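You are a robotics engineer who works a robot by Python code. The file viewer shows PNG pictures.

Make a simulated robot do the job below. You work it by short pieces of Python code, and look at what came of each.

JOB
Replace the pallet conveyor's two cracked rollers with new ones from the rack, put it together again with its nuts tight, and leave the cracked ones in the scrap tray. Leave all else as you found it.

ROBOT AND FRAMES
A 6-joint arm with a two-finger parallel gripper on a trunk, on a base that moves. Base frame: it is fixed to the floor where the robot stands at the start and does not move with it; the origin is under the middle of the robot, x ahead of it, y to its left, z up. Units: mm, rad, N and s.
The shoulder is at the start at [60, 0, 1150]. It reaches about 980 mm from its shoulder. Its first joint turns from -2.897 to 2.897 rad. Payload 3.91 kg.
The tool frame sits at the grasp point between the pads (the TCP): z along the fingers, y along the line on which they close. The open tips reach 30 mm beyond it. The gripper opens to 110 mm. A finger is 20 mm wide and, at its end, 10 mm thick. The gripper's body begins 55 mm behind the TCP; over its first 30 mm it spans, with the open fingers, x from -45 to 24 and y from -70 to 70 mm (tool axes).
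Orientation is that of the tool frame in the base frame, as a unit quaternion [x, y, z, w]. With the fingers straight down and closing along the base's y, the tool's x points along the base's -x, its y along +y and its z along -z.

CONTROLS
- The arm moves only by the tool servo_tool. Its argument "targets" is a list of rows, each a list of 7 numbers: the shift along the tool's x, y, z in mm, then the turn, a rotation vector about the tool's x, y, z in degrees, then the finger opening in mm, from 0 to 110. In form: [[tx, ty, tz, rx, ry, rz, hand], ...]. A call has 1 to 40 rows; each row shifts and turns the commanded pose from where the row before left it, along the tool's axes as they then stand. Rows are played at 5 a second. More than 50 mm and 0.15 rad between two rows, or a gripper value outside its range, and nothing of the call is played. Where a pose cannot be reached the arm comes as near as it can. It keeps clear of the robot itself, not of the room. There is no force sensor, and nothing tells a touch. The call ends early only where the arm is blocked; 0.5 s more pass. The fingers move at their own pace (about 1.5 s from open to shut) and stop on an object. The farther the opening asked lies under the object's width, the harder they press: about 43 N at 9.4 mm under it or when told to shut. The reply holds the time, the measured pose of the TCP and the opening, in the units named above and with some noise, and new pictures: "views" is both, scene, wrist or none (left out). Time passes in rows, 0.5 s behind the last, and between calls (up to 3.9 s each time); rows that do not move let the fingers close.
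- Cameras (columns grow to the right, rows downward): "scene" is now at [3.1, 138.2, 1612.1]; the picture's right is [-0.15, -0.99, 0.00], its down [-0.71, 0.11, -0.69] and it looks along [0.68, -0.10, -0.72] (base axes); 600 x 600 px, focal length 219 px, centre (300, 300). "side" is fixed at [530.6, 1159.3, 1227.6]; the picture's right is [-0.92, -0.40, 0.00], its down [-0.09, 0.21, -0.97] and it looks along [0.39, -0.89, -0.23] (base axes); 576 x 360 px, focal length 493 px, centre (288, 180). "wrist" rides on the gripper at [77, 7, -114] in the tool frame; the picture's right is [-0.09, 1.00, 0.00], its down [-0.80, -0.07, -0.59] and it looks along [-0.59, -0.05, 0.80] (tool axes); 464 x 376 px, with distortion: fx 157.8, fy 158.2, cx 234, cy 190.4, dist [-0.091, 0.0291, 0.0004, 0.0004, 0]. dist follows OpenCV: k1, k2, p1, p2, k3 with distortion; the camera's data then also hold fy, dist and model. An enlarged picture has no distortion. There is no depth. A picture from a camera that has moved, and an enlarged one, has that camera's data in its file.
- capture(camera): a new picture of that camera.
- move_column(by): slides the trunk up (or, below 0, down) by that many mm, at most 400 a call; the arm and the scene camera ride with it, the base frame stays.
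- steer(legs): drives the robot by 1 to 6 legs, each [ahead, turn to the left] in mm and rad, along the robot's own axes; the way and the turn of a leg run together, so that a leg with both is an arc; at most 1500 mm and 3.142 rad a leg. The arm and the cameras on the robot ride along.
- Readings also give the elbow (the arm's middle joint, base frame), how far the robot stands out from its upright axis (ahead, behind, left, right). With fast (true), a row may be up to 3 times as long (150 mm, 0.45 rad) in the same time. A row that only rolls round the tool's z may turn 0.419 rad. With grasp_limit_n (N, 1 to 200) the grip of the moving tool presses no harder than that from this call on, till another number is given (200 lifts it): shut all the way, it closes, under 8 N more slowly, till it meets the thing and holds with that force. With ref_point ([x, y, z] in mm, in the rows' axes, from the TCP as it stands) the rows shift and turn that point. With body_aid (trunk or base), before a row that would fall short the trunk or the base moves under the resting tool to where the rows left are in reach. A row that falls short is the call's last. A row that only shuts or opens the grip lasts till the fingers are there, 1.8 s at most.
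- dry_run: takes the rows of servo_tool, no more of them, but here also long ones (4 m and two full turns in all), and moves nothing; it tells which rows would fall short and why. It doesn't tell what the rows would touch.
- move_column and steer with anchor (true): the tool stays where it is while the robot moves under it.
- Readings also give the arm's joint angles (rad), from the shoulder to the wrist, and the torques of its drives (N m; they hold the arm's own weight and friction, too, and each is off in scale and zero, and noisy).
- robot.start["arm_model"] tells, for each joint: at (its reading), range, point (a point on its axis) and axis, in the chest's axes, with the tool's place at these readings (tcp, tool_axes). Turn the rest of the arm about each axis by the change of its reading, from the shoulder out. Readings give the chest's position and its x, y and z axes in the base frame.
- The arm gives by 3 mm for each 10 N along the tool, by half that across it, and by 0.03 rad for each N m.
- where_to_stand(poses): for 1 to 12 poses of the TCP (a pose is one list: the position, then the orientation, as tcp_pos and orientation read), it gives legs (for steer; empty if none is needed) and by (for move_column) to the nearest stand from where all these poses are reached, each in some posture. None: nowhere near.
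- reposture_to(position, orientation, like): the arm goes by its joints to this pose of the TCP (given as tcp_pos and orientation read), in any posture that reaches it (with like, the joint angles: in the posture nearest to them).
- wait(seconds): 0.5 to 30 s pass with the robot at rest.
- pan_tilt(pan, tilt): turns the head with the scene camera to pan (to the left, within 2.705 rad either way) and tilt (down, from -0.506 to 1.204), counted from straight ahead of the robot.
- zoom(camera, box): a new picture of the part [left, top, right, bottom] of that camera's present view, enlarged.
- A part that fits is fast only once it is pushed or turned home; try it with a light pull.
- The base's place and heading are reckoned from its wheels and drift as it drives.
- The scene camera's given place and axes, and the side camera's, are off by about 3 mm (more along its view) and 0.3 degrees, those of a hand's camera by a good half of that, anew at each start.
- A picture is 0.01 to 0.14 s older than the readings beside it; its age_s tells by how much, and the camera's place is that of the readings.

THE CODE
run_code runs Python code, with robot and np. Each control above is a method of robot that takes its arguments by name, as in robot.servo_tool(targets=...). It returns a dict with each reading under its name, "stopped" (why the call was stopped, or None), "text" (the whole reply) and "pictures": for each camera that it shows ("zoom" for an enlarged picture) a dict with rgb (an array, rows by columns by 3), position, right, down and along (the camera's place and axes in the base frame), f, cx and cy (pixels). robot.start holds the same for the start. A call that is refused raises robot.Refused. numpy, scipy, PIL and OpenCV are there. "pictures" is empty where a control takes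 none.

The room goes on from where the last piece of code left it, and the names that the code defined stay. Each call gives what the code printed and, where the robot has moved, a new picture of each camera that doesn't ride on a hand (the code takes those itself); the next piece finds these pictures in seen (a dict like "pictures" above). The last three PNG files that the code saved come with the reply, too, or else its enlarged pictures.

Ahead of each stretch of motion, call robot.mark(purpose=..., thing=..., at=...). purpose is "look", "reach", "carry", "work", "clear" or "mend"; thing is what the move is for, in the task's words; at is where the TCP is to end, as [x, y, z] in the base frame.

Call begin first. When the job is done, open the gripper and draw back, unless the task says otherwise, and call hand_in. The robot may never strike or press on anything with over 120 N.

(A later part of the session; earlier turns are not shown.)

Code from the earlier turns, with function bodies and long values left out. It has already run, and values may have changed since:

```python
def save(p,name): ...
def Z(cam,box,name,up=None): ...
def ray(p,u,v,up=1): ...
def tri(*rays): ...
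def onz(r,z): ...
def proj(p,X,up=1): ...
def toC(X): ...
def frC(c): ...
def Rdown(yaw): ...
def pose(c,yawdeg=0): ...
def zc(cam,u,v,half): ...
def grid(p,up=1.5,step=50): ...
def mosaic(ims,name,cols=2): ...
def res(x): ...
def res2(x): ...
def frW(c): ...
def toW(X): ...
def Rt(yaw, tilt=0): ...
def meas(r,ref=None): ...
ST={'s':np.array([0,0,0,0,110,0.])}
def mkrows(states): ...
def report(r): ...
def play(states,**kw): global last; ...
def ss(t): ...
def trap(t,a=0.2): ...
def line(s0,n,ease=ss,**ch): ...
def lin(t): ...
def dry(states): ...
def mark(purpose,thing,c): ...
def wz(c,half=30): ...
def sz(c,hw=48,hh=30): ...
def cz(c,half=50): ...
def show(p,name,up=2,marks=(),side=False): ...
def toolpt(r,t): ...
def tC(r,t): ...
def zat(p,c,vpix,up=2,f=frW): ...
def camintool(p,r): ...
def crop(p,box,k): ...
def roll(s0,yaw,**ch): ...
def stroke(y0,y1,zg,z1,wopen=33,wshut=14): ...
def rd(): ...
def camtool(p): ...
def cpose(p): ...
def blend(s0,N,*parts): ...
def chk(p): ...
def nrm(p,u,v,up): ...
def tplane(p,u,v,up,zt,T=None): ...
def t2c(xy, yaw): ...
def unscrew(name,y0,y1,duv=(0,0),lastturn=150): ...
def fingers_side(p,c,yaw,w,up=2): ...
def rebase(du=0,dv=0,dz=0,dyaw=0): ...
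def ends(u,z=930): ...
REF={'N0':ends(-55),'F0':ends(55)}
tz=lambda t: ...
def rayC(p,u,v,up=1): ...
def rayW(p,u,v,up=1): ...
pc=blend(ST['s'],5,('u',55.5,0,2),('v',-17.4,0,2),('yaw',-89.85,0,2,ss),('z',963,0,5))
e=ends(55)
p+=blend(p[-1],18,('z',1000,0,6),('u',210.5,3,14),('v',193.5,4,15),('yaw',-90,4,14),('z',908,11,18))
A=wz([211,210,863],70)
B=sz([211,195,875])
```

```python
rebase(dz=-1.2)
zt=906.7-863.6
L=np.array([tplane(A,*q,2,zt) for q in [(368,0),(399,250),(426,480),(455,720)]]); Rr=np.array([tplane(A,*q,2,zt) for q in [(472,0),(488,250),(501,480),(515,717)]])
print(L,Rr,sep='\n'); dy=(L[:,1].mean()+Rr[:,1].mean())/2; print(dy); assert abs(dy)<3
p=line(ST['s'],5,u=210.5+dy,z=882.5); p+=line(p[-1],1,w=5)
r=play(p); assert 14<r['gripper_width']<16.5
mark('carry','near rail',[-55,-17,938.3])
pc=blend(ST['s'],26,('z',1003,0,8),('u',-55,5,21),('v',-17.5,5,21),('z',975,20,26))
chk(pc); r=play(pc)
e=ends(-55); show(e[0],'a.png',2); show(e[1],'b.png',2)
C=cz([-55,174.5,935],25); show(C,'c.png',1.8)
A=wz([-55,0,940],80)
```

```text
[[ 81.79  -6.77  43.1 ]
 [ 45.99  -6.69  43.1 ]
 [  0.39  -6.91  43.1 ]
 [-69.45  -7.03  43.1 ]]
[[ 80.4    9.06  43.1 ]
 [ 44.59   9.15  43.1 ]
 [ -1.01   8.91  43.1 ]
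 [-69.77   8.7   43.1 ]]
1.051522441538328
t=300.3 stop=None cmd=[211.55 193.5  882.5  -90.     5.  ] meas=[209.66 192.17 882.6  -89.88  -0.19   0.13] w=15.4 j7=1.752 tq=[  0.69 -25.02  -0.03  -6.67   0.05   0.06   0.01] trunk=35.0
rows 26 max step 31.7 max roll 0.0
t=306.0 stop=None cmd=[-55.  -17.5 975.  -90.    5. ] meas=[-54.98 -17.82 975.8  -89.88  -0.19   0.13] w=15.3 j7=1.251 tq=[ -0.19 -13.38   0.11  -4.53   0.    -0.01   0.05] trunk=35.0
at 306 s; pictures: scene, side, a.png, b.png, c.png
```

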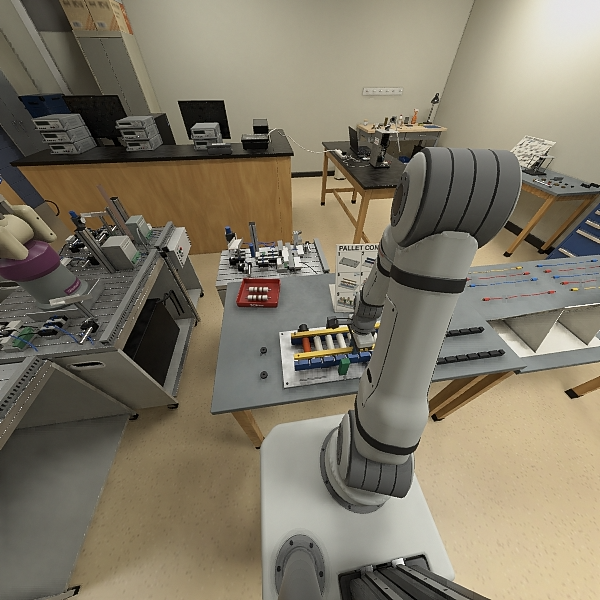

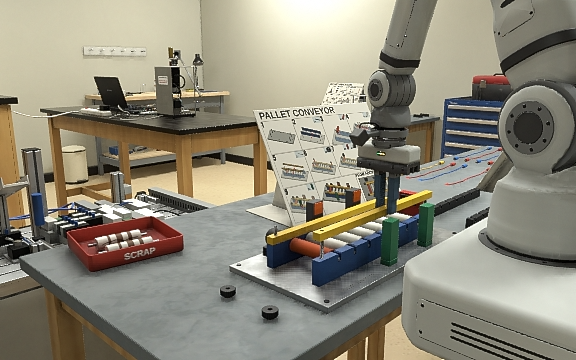

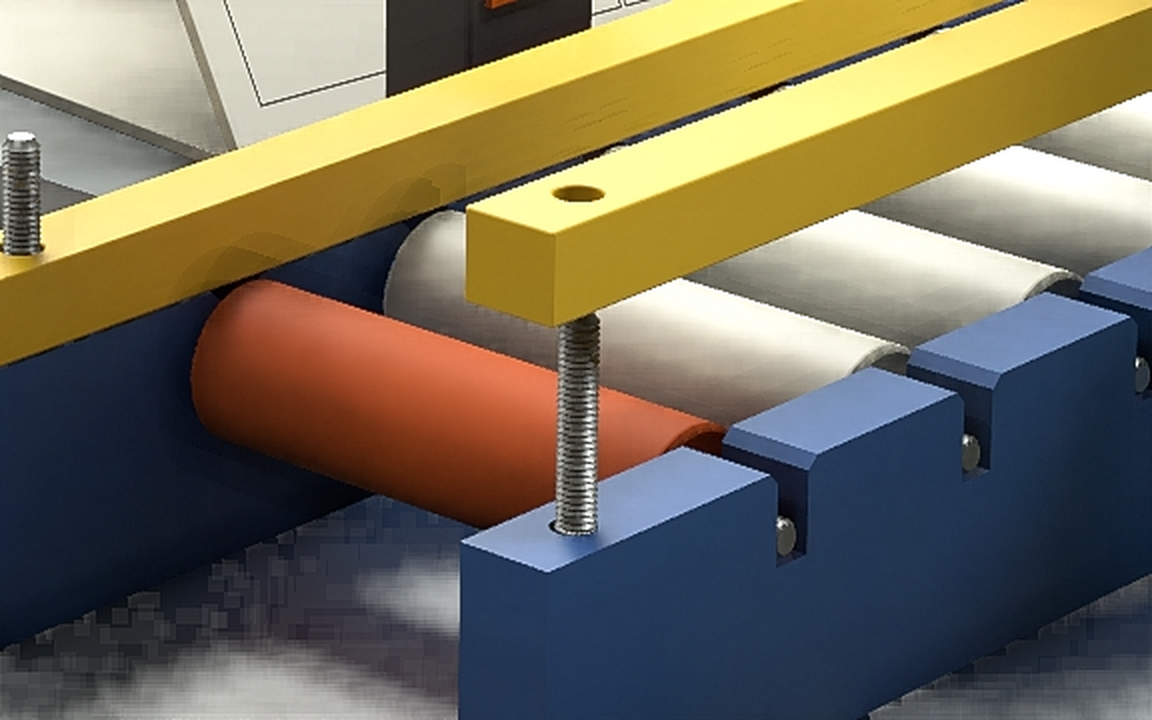

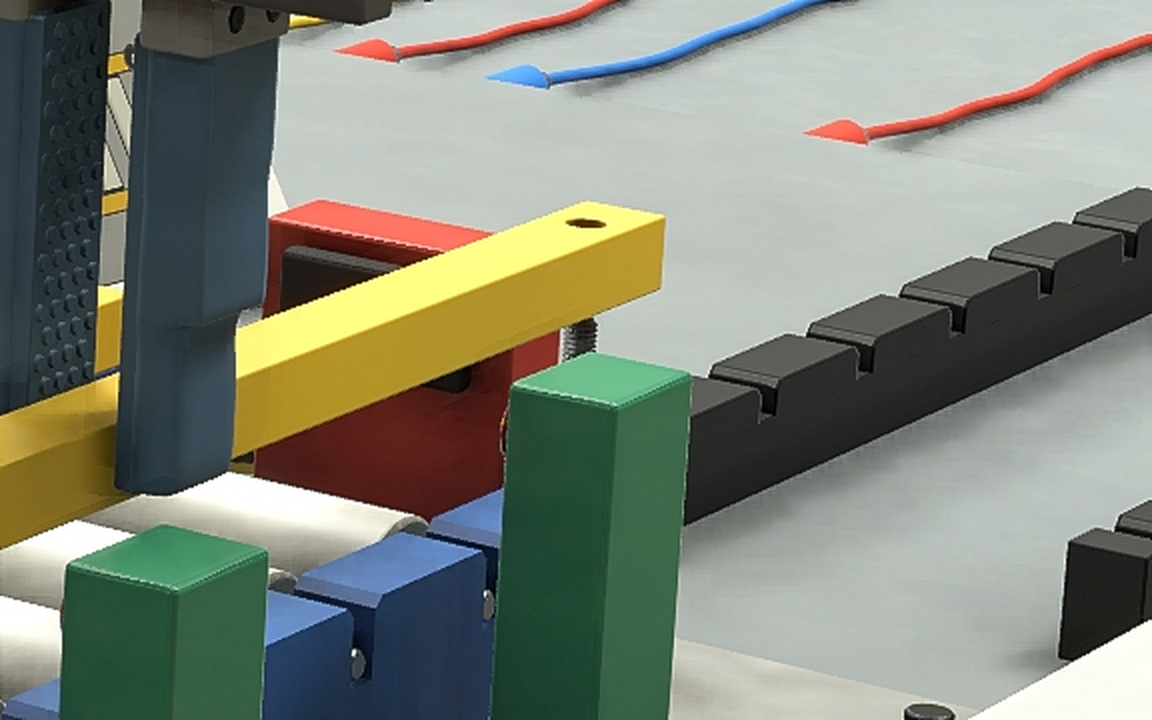

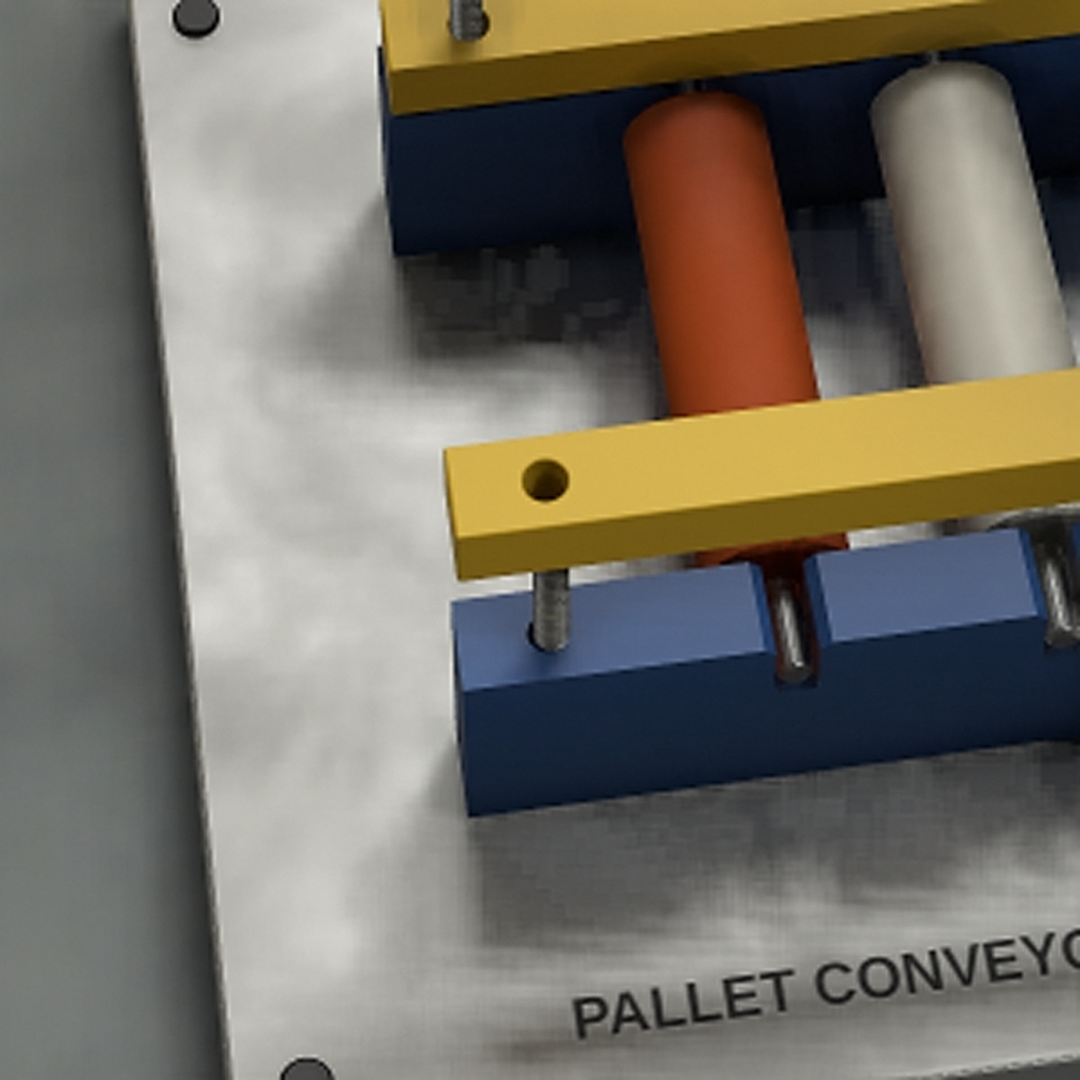

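```python
pc=blend(ST['s'],5,('u',-54.7,0,2),('v',-17.9,0,2),('yaw',-89.9,0,2,ss),('z',963,0,5))
r=play(pc)
e2=ends(-55); mosaic([grid(x,1.2) for x in (e[0],e2[0],e[1],e2[1])],'a.png')
```

```text
t=307.3 stop=None cmd=[-54.7 -17.9 963.  -89.9   5. ] meas=[-55.86 -18.04 965.   -89.88  -0.19   0.13] w=15.3 j7=1.251 tq=[  0.59 -13.89  -0.07  -4.73   0.02  -0.06  -0.03] trunk=35.0
a.png tile 691 432
at 307 s; pictures: scene, side, a.png
```

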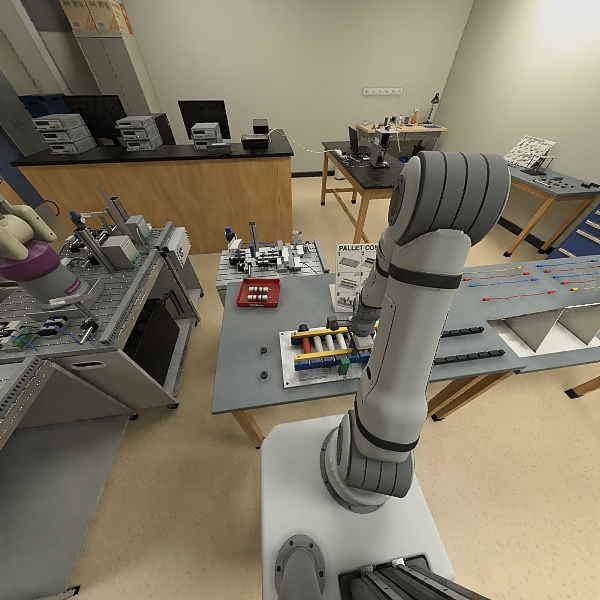

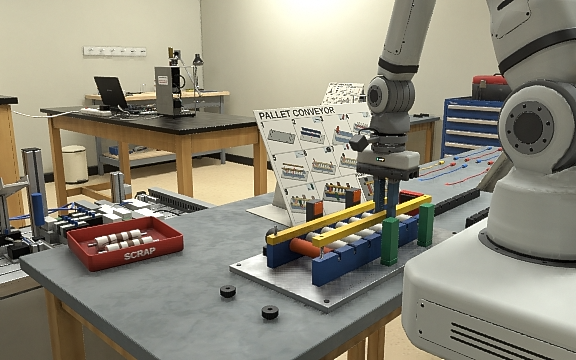

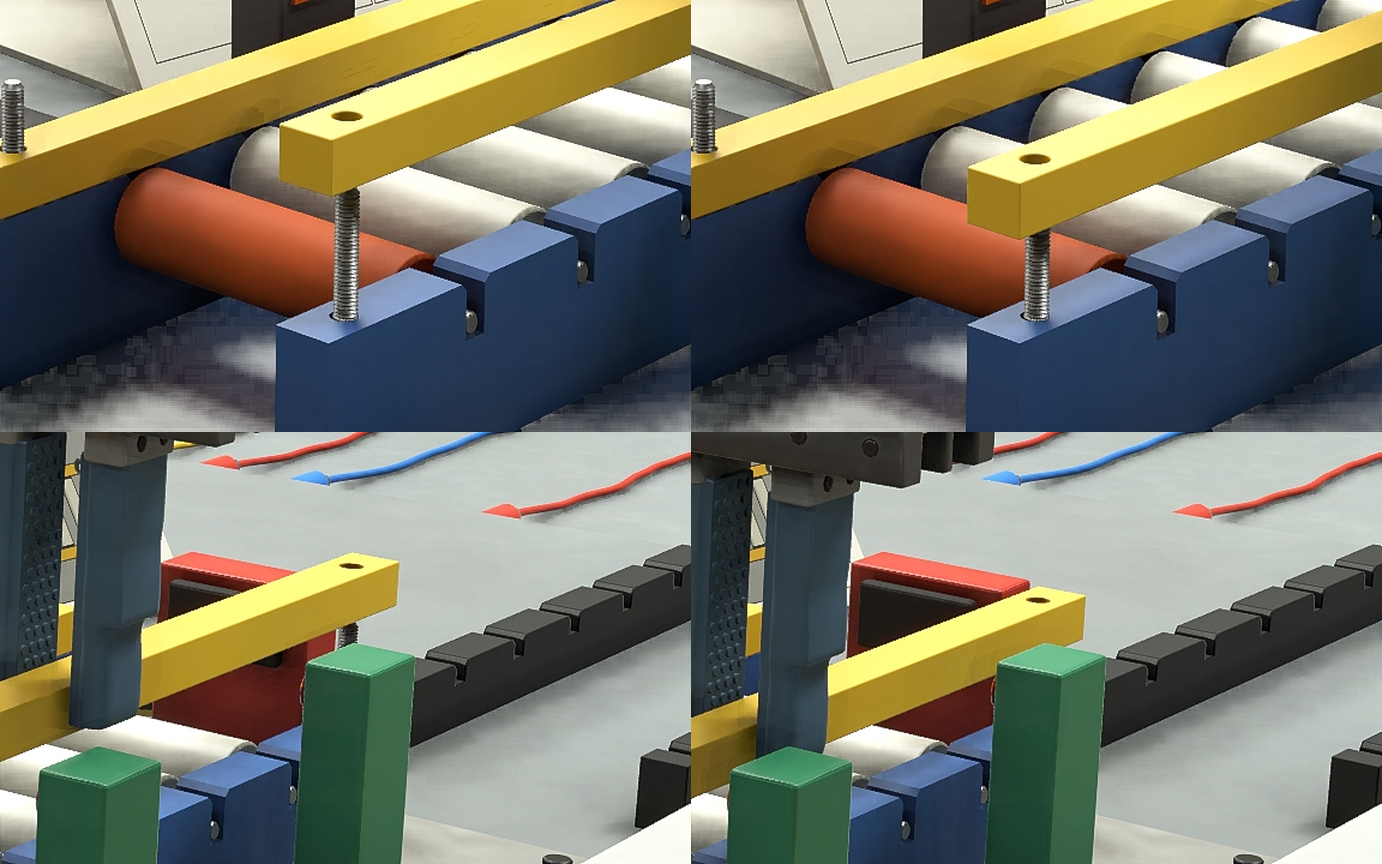

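```python
r=play(line(ST['s'],6,z=937.3,u=-55,v=-18.1))
e=ends(-55); mosaic([grid(x,1.2) for x in (REF['N0'][0],e[0],REF['N0'][1],e[1])],'a.png')
N1=sz([-61,302,860]); N2=sz([40,301,860]); mosaic([grid(x,1.2) for x in (N1,N2)],'b.png')
```

```text
t=308.8 stop=None cmd=[-55.  -18.1 937.3 -89.9   5. ] meas=[-55.58 -16.77 939.5  -90.04  -0.19   0.13] w=15.3 j7=1.248 tq=[ -0.01 -14.12  -0.32  -3.55  -0.17   0.04   0.16] trunk=35.0
a.png tile 691 432
b.png tile 691 432
at 309 s; pictures: scene, side, a.png, b.png
```

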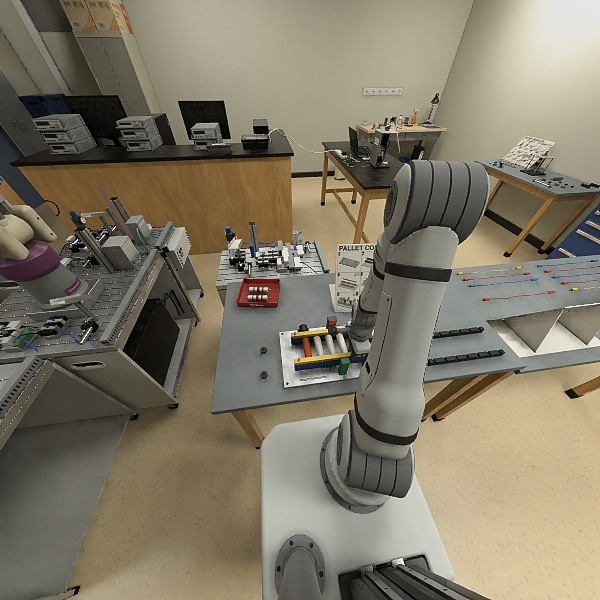

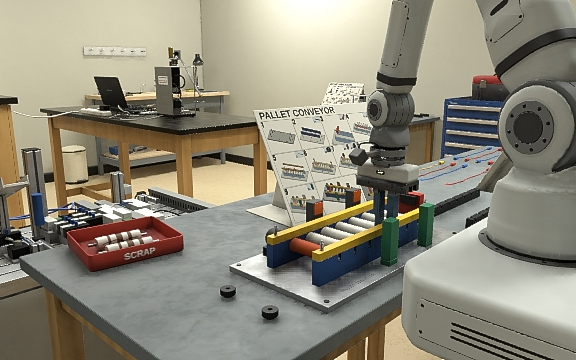

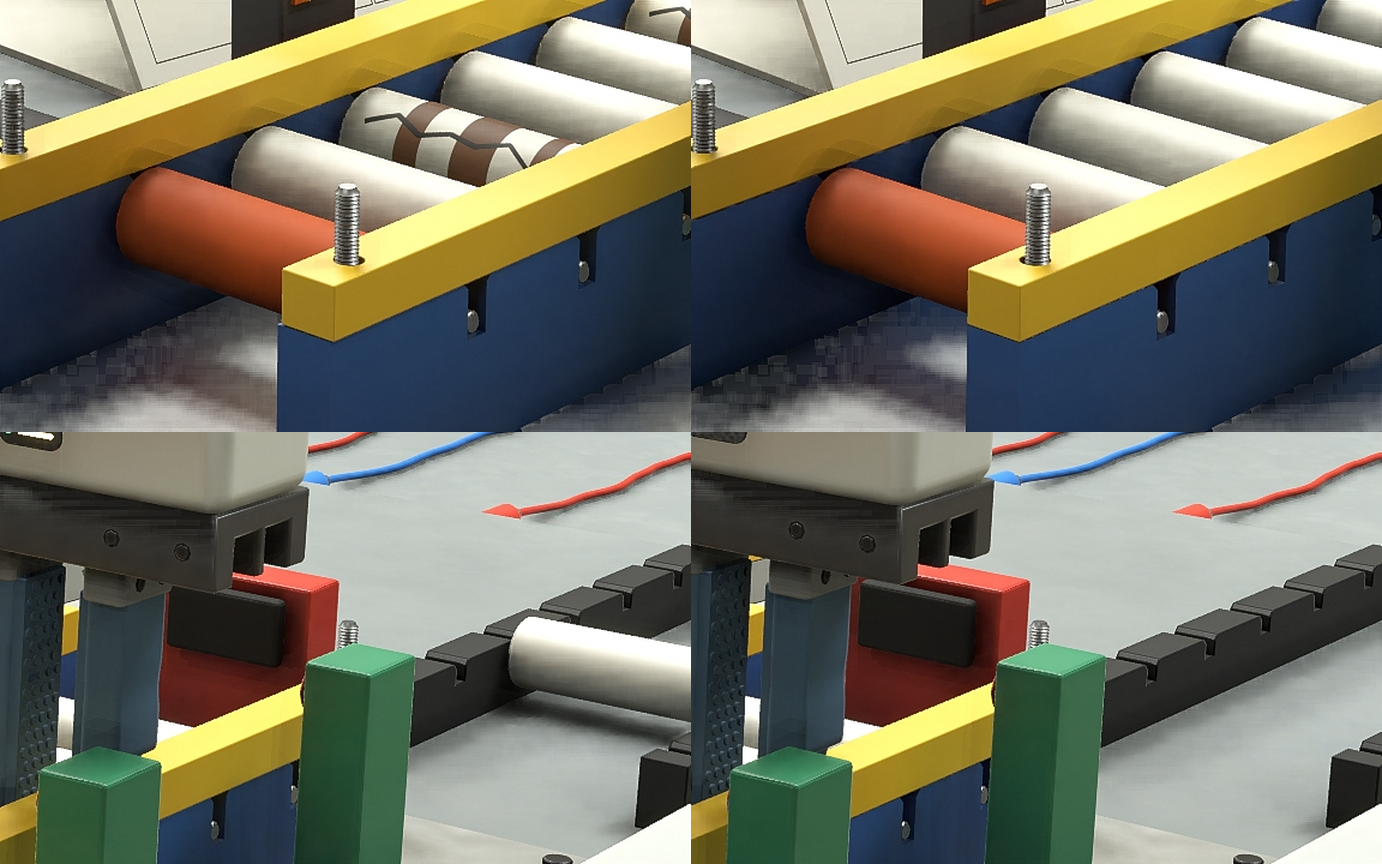

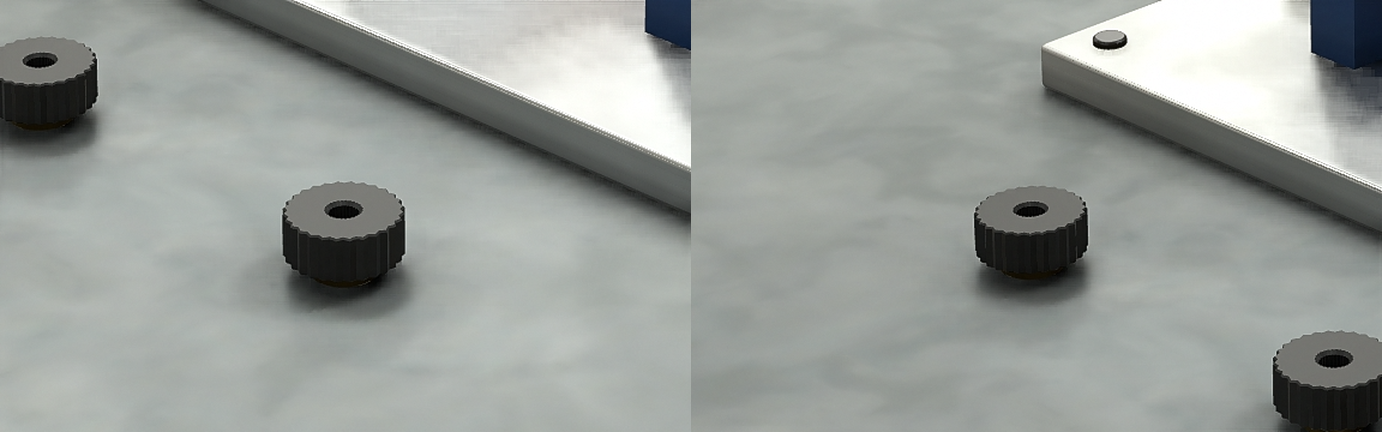

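```python
print(toW(onz(ray(N1,343.5,208,1.2),864)),toW(onz(ray(N2,339.5,208.5,1.2),864)))
mark('reach','near-left nut',[-60.5,301.5,883.5])
p=line(ST['s'],1,w=30)
p+=blend(p[-1],20,('z',1000,0,6),('u',-60.5,3,15),('v',301.3,3,16),('yaw',90,4,18),('w',40,7,14),('z',905,13,20))
chk(p); r=play(p,fast=True)
A=wz([-60.5,301.5,866],38); show(A,'a.png',2)
B=sz([-60.5,301.5,872]); show(B,'b.png',2)
for tt,q in fingers_side(B,[-60.5,301.3,905],90,40): print(tt,q)
```

```text
[-63.68 305.12 864.  ] [ 37.7  304.53 864.  ]
rows 21 max step 36.8 max roll 16.1
t=314.0 stop=None cmd=[-60.5 301.3 905.   90.   40. ] meas=[-60.82 302.28 906.    89.71   0.     0.  ] w=39.7 j7=-0.946 tq=[ -0.21 -17.59  -0.37  -3.39  -0.04  -0.13   0.07] trunk=35.0
(10, 20.0, 30) [744.37 362.31]
(-10, 20.0, 30) [631.33 417.26]
(10, 30.0, 30) [801.55 388.54]
(-10, 30.0, 30) [688.56 444.5 ]
(10, -20.0, 30) [525.62 261.97]
(-10, -20.0, 30) [412.57 313.11]
(10, -30.0, 30) [473.3  237.97]
(-10, -30.0, 30) [360.29 288.22]
at 314 s; pictures: scene, side, a.png, b.png
```

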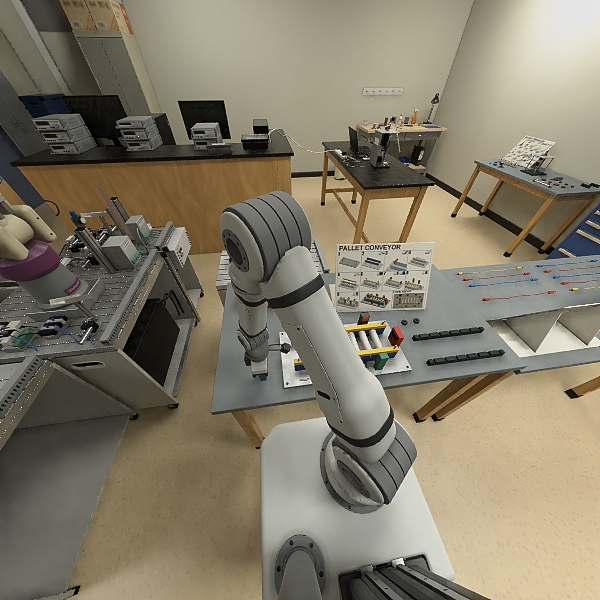

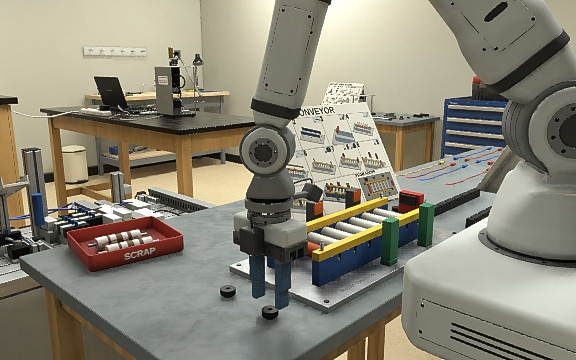

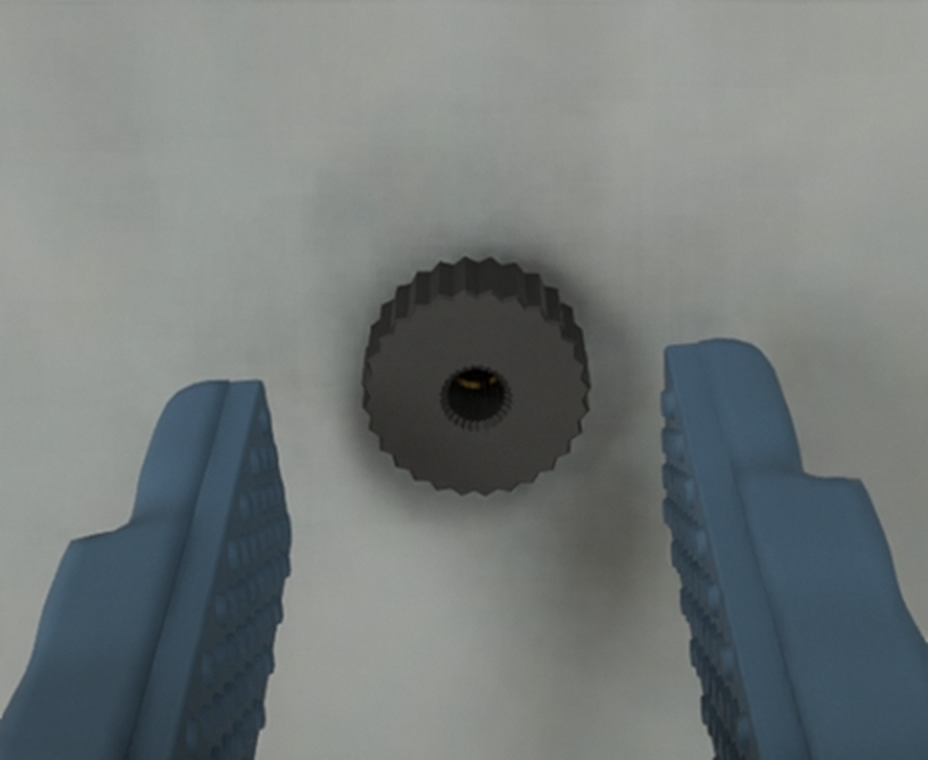

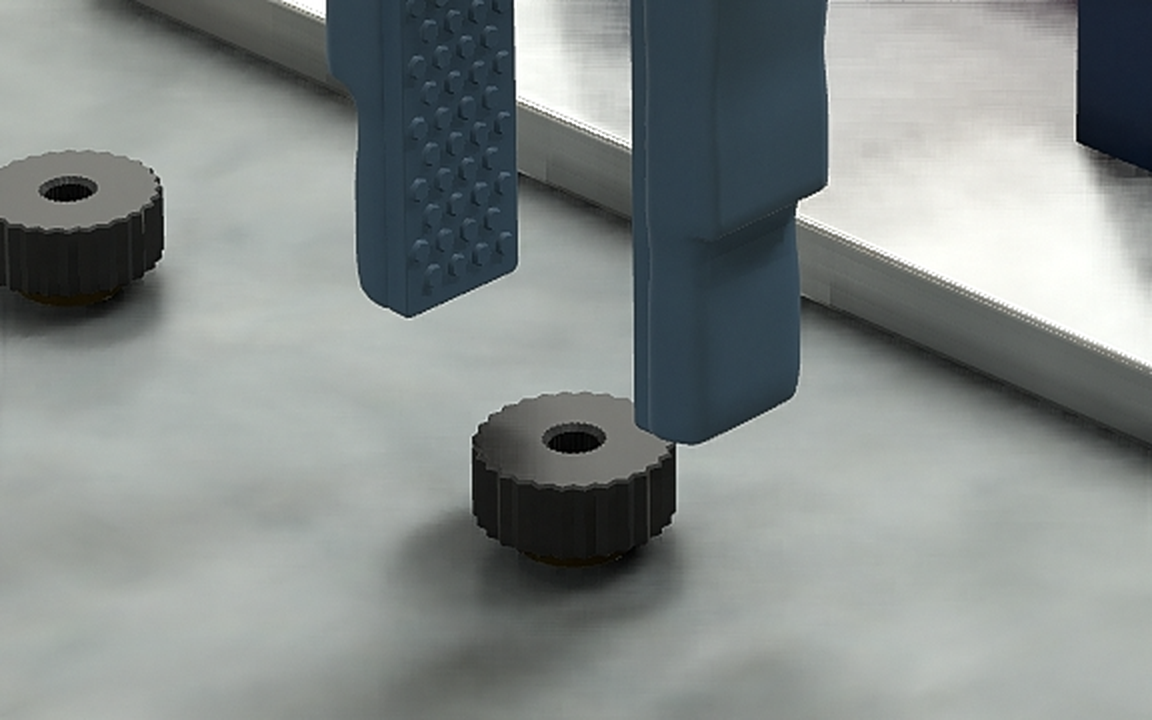

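```python
t=tplane(A,476.5,397,2,905-864); d=t2c(t,90); print(t,d); assert np.linalg.norm(d)<3
s=ST['s']; p=line(s,5,u=s[0]+d[0],v=s[1]+d[1],z=883.3,w=35); p+=line(p[-1],1,w=14)
r=play(p); assert 23<r['gripper_width']<26
mark('carry','near-left nut',[-55,174.5,956])
pc=blend(ST['s'],18,('z',992,0,8),('u',-55.3,5,15),('v',174.5,5,15),('yaw',183,1,16,lambda t:trap(t,0.2)),('z',976,13,18))
chk(pc); r=play(pc)
A=wz([-55,174.5,948],30); show(A,'a.png',2)
B=sz([-55,174.5,945]); show(B,'b.png',2)
C=cz([-55,174.5,945],25); show(C,'c.png',1.5)
```

```text
[ 0.33  0.78 41.  ] [-0.78 -0.33]
t=315.8 stop=None cmd=[-61.28 300.97 883.3   90.    14.  ] meas=[-59.34 301.44 883.4   90.12  -0.07  -0.09] w=24.6 j7=-0.953 tq=[  0.36 -17.82  -0.23  -3.54  -0.05  -0.03   0.02] trunk=35.0
rows 18 max step 20.0 max roll 7.8
t=319.7 stop=None cmd=[-55.3 174.5 976.  183.   14. ] meas=[-56.07 174.58 977.4  183.08   0.11   0.02] w=24.4 j7=-2.913 tq=[ -0.09 -13.28   0.05  -4.26  -0.12  -0.01   0.08] trunk=35.0
at 320 s; pictures: scene, side, a.png, b.png, c.png
```

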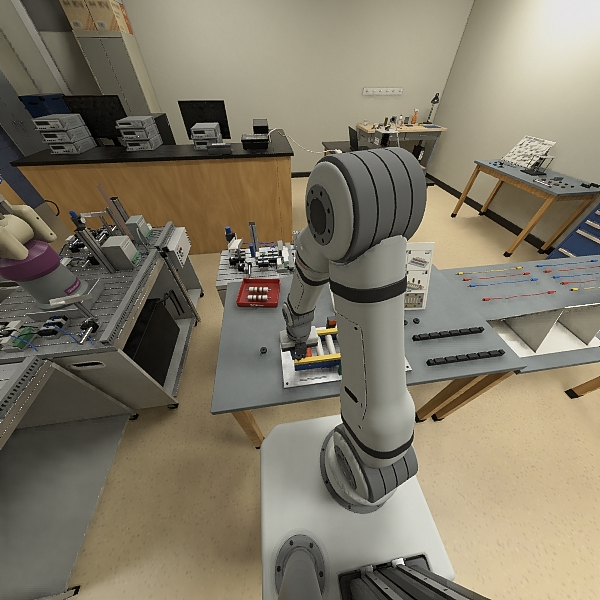

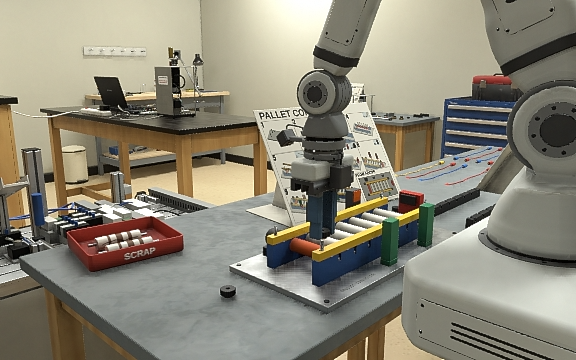

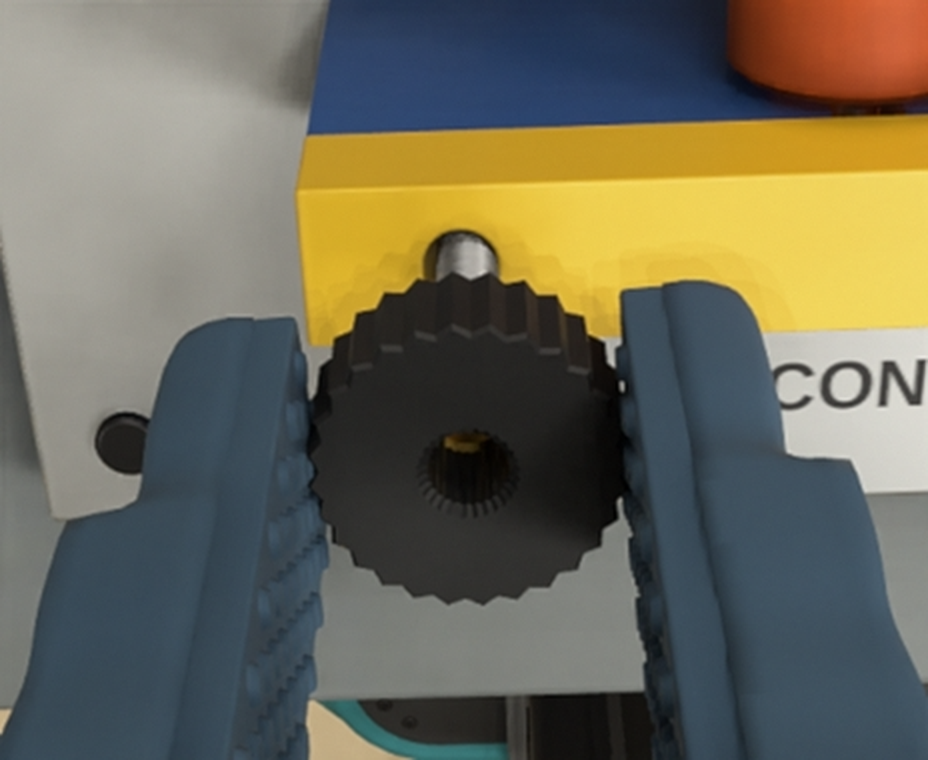

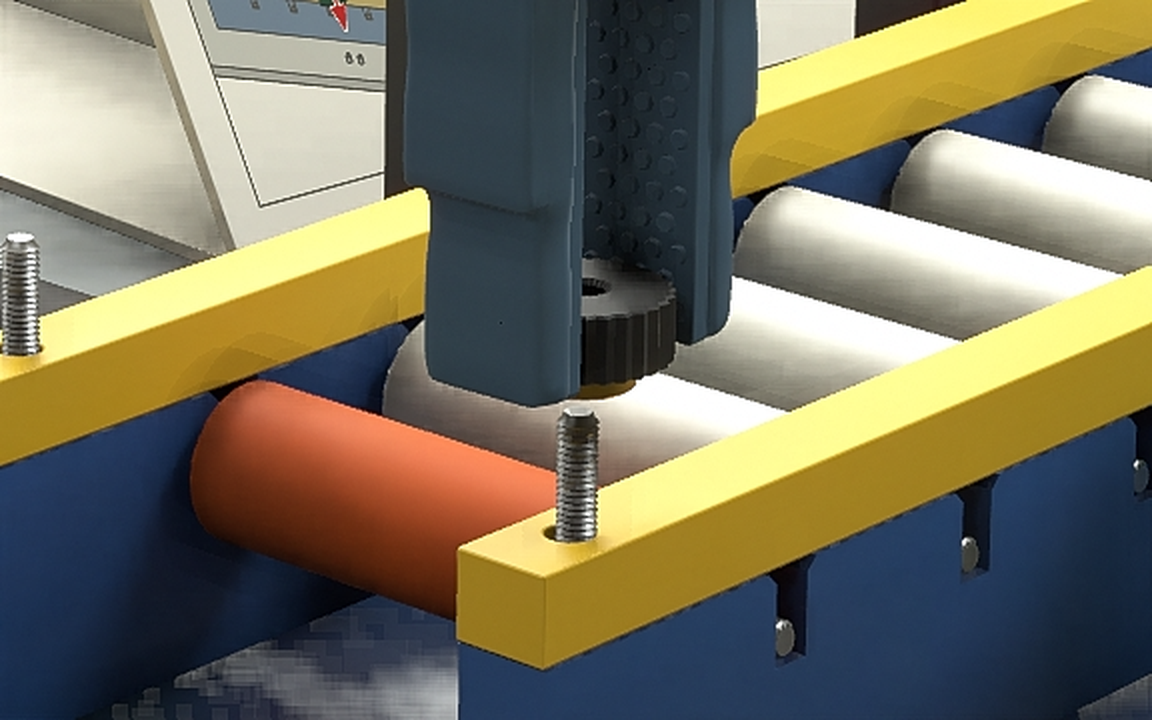

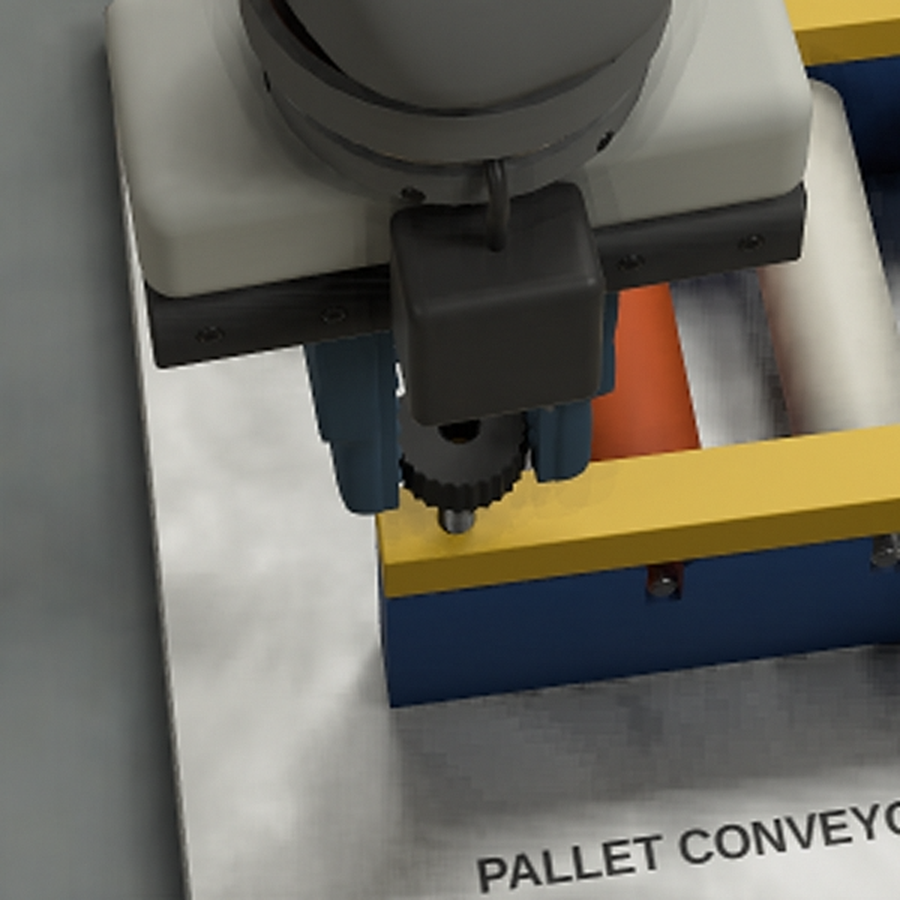

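```python
n=tplane(A,468,472,2,19.4); zt=976.3-919.2
sl,sr,sn=tplane(A,437,266,2,zt),tplane(A,499,263,2,zt),tplane(A,464,233,2,zt)
sc_=np.array([sn[0]-3,(sl[1]+sr[1])/2]); print(n,sl,sr,sn,sc_, t2c(sc_-n[:2],183))
print(proj(B,frW([-55.2,174.3,937.3]),2),proj(B,frW([-55.2,174.3,957]),2))
print(proj(C,frC([-55.2,174.3,921]),1.5),proj(C,frC([-55.2,174.3,955]),1.5))
```

```text
[ 0.62  0.14 19.4 ] [ 0.75 -2.66 57.1 ] [ 0.54  3.12 57.1 ] [ 3.79  0.13 57.1 ] [0.79 0.23] [ 0.18 -0.09]
[577.16 411.66] [579.39 278.37]
[451.31 513.95] [450.27 423.74]
at 320 s; pictures: none, as the robot has not moved
```

```python
r=play(line(ST['s'],6,u=-55.1,v=174.7,z=954.3))
B=sz([-55,174.5,945]); A=wz([-55,174.5,932],30); show(A,'a.png',1.5); show(B,'b.png',2); Bs=[B]
```

```text
t=321.0 stop=None cmd=[-55.1 174.7 954.3 183.   14. ] meas=[-56.6  174.27 958.6  182.96   0.11   0.02] w=24.4 j7=-2.913 tq=[ -0.18 -10.2   -0.12  -1.16   0.1    0.19  -0.03] trunk=35.0
at 321 s; pictures: scene, side, a.png, b.png
```

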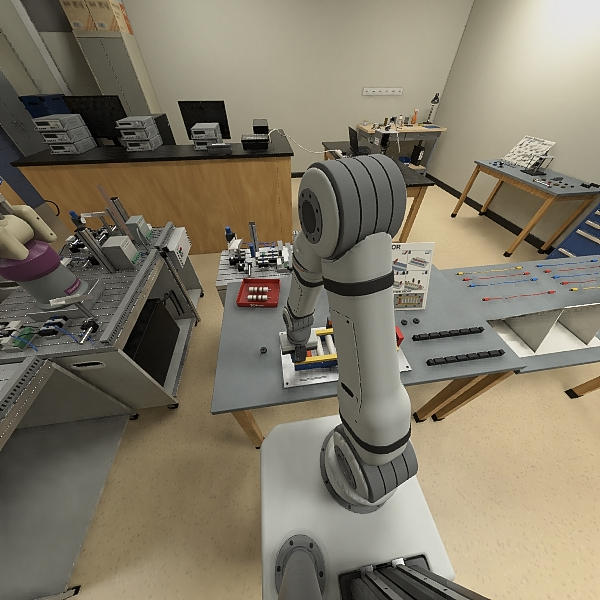

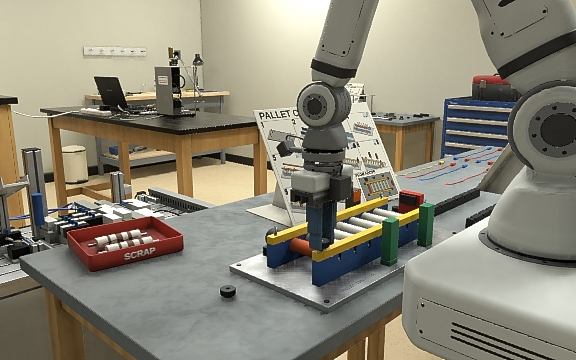

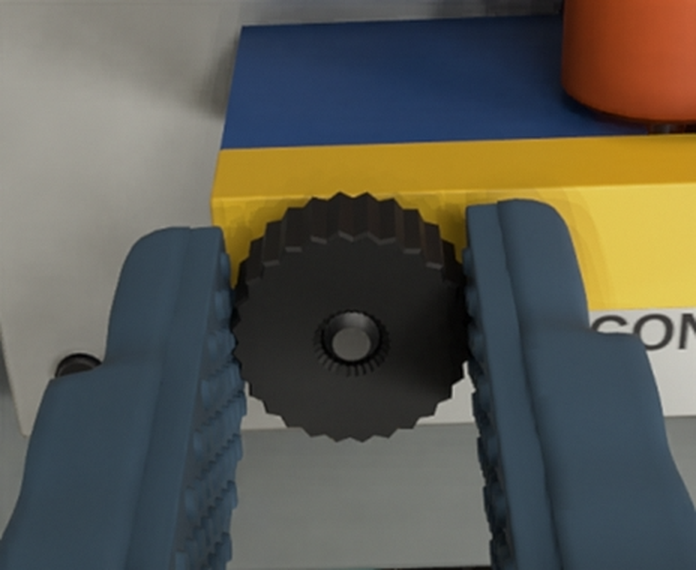

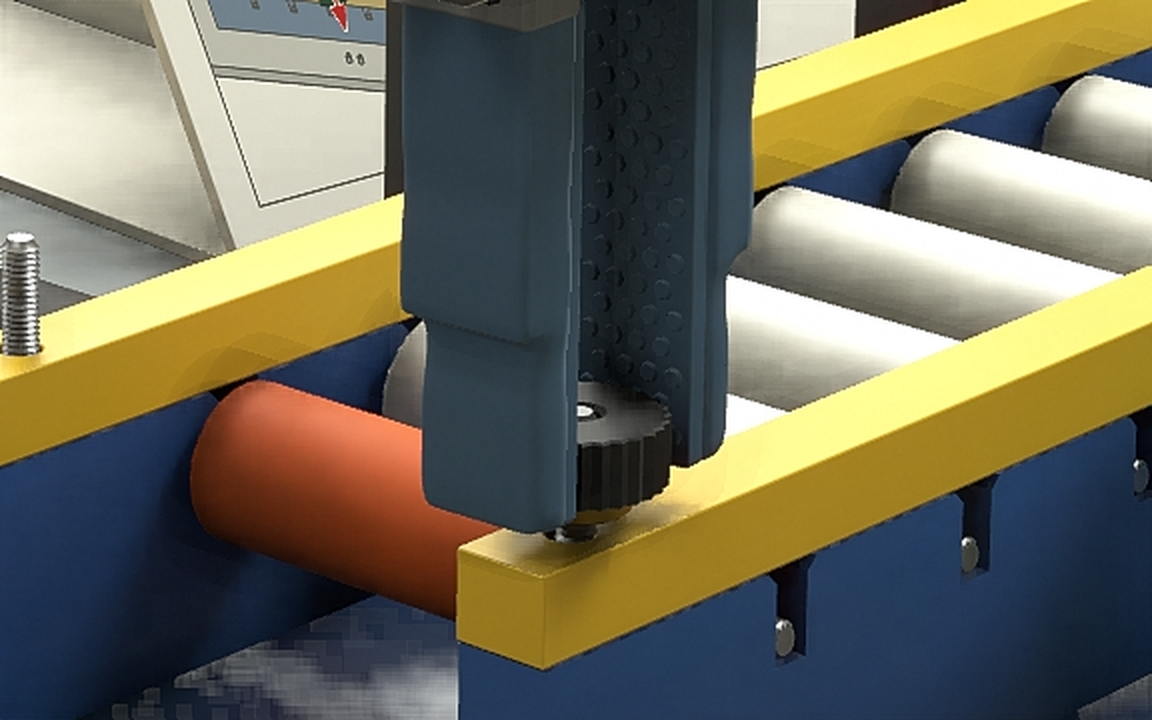

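```python
mark('work','near-left nut',[-55,174.5,952.5])
r=play(roll(ST['s'],-150,z=954.3,u=-55.3,v=174.6))
B=sz([-55,174.5,945]); Bs.append(B); A=wz([-55,174.5,932],30); show(A,'a.png',1.5)
mosaic([crop(b,(235,170,345,290),4) for b in Bs],'c.png',3)
```

```text
t=324.6 stop=None cmd=[ -55.3  174.6  954.3 -150.    14. ] meas=[ -55.42  174.82  957.3  -149.81    0.05   -0.1 ] w=24.4 j7=2.902 tq=[ -0.97 -10.45  -0.16  -2.34   0.2    0.04  -0.06] trunk=35.0
c.png tile 440 480
at 325 s; pictures: scene, side, a.png, c.png
```

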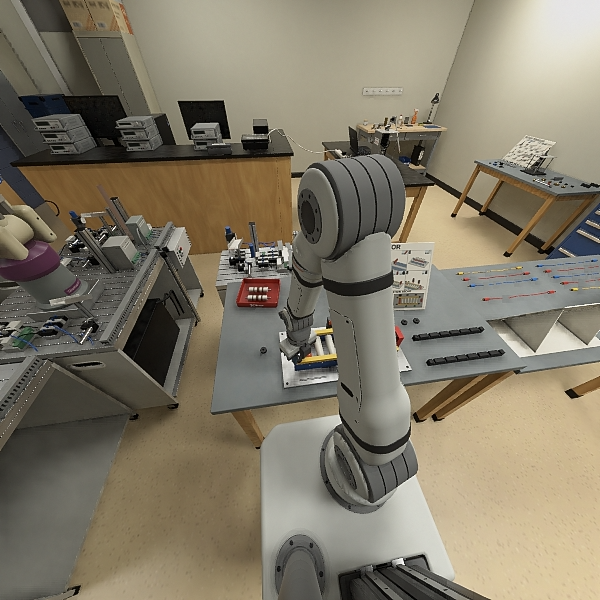

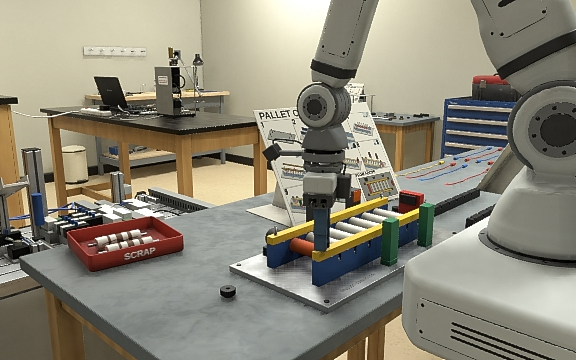

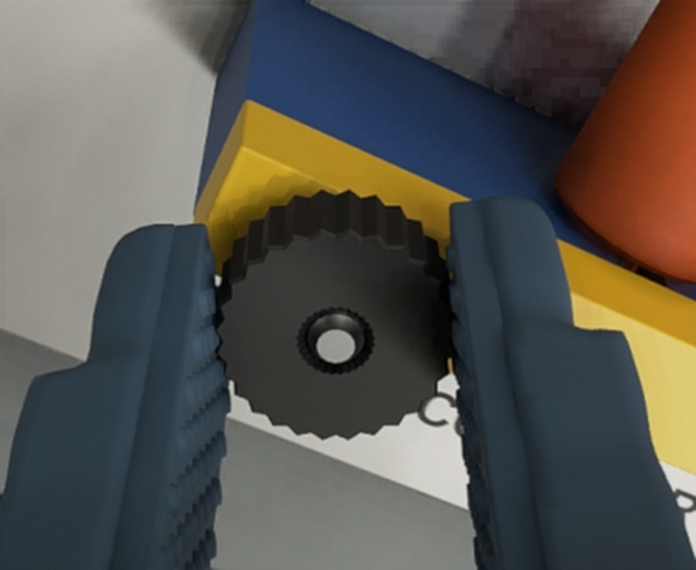

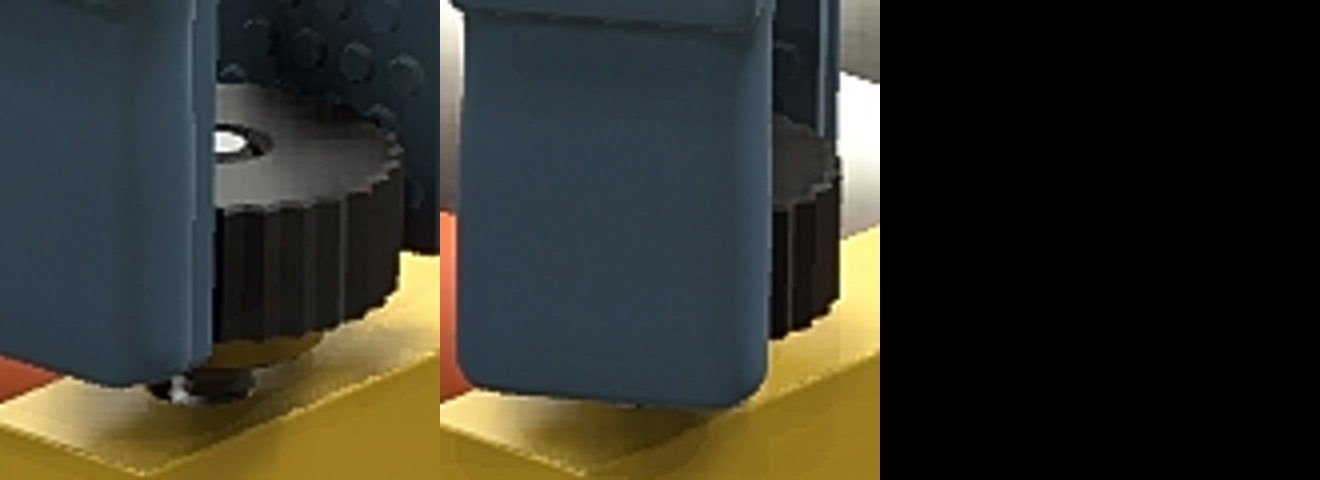

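```python
zg=955.2
for k in range(3):
    stroke(183,-150,zg,zg-1.1); zg-=0.93
r=stroke(183,93,zg,zg-0.3)
B=sz([-55,174.5,945]); A=wz([-55,174.5,932],30); show(A,'a.png',1.5); show(B,'b.png',2)
```

```text
t=332.8 stop=None cmd=[ -55.3  174.6  954.1 -150.    14. ] meas=[ -55.49  174.15  955.8  -150.27    0.2    -0.16] w=24.4 j7=2.918 tq=[ -0.73 -13.32   0.15  -3.56   0.21  -0.42   0.04] trunk=35.0
t=341.2 stop=None cmd=[ -55.3   174.6   953.17 -150.     14.  ] meas=[ -56.25  173.34  954.8  -150.16   -0.26    0.01] w=24.3 j7=2.897 tq=[ -0.44 -13.03  -0.24  -5.38   0.    -0.75  -0.07] trunk=35.0
t=349.6 stop=None cmd=[ -55.3   174.6   952.24 -150.     14.  ] meas=[ -56.09  174.04  953.4  -150.27    0.05   -0.1 ] w=24.6 j7=2.911 tq=[ -0.94 -11.15  -0.05  -3.57   0.06  -0.41   0.04] trunk=35.0
t=355.4 stop=None cmd=[-55.3  174.6  952.11  93.    14.  ] meas=[-55.17 175.02 952.2   92.83  -0.25   0.03] w=24.4 j7=-1.337 tq=[ -0.5  -13.57   0.08  -4.55   0.11  -0.24   0.04] trunk=35.0
at 355 s; pictures: scene, side, a.png, b.png
```

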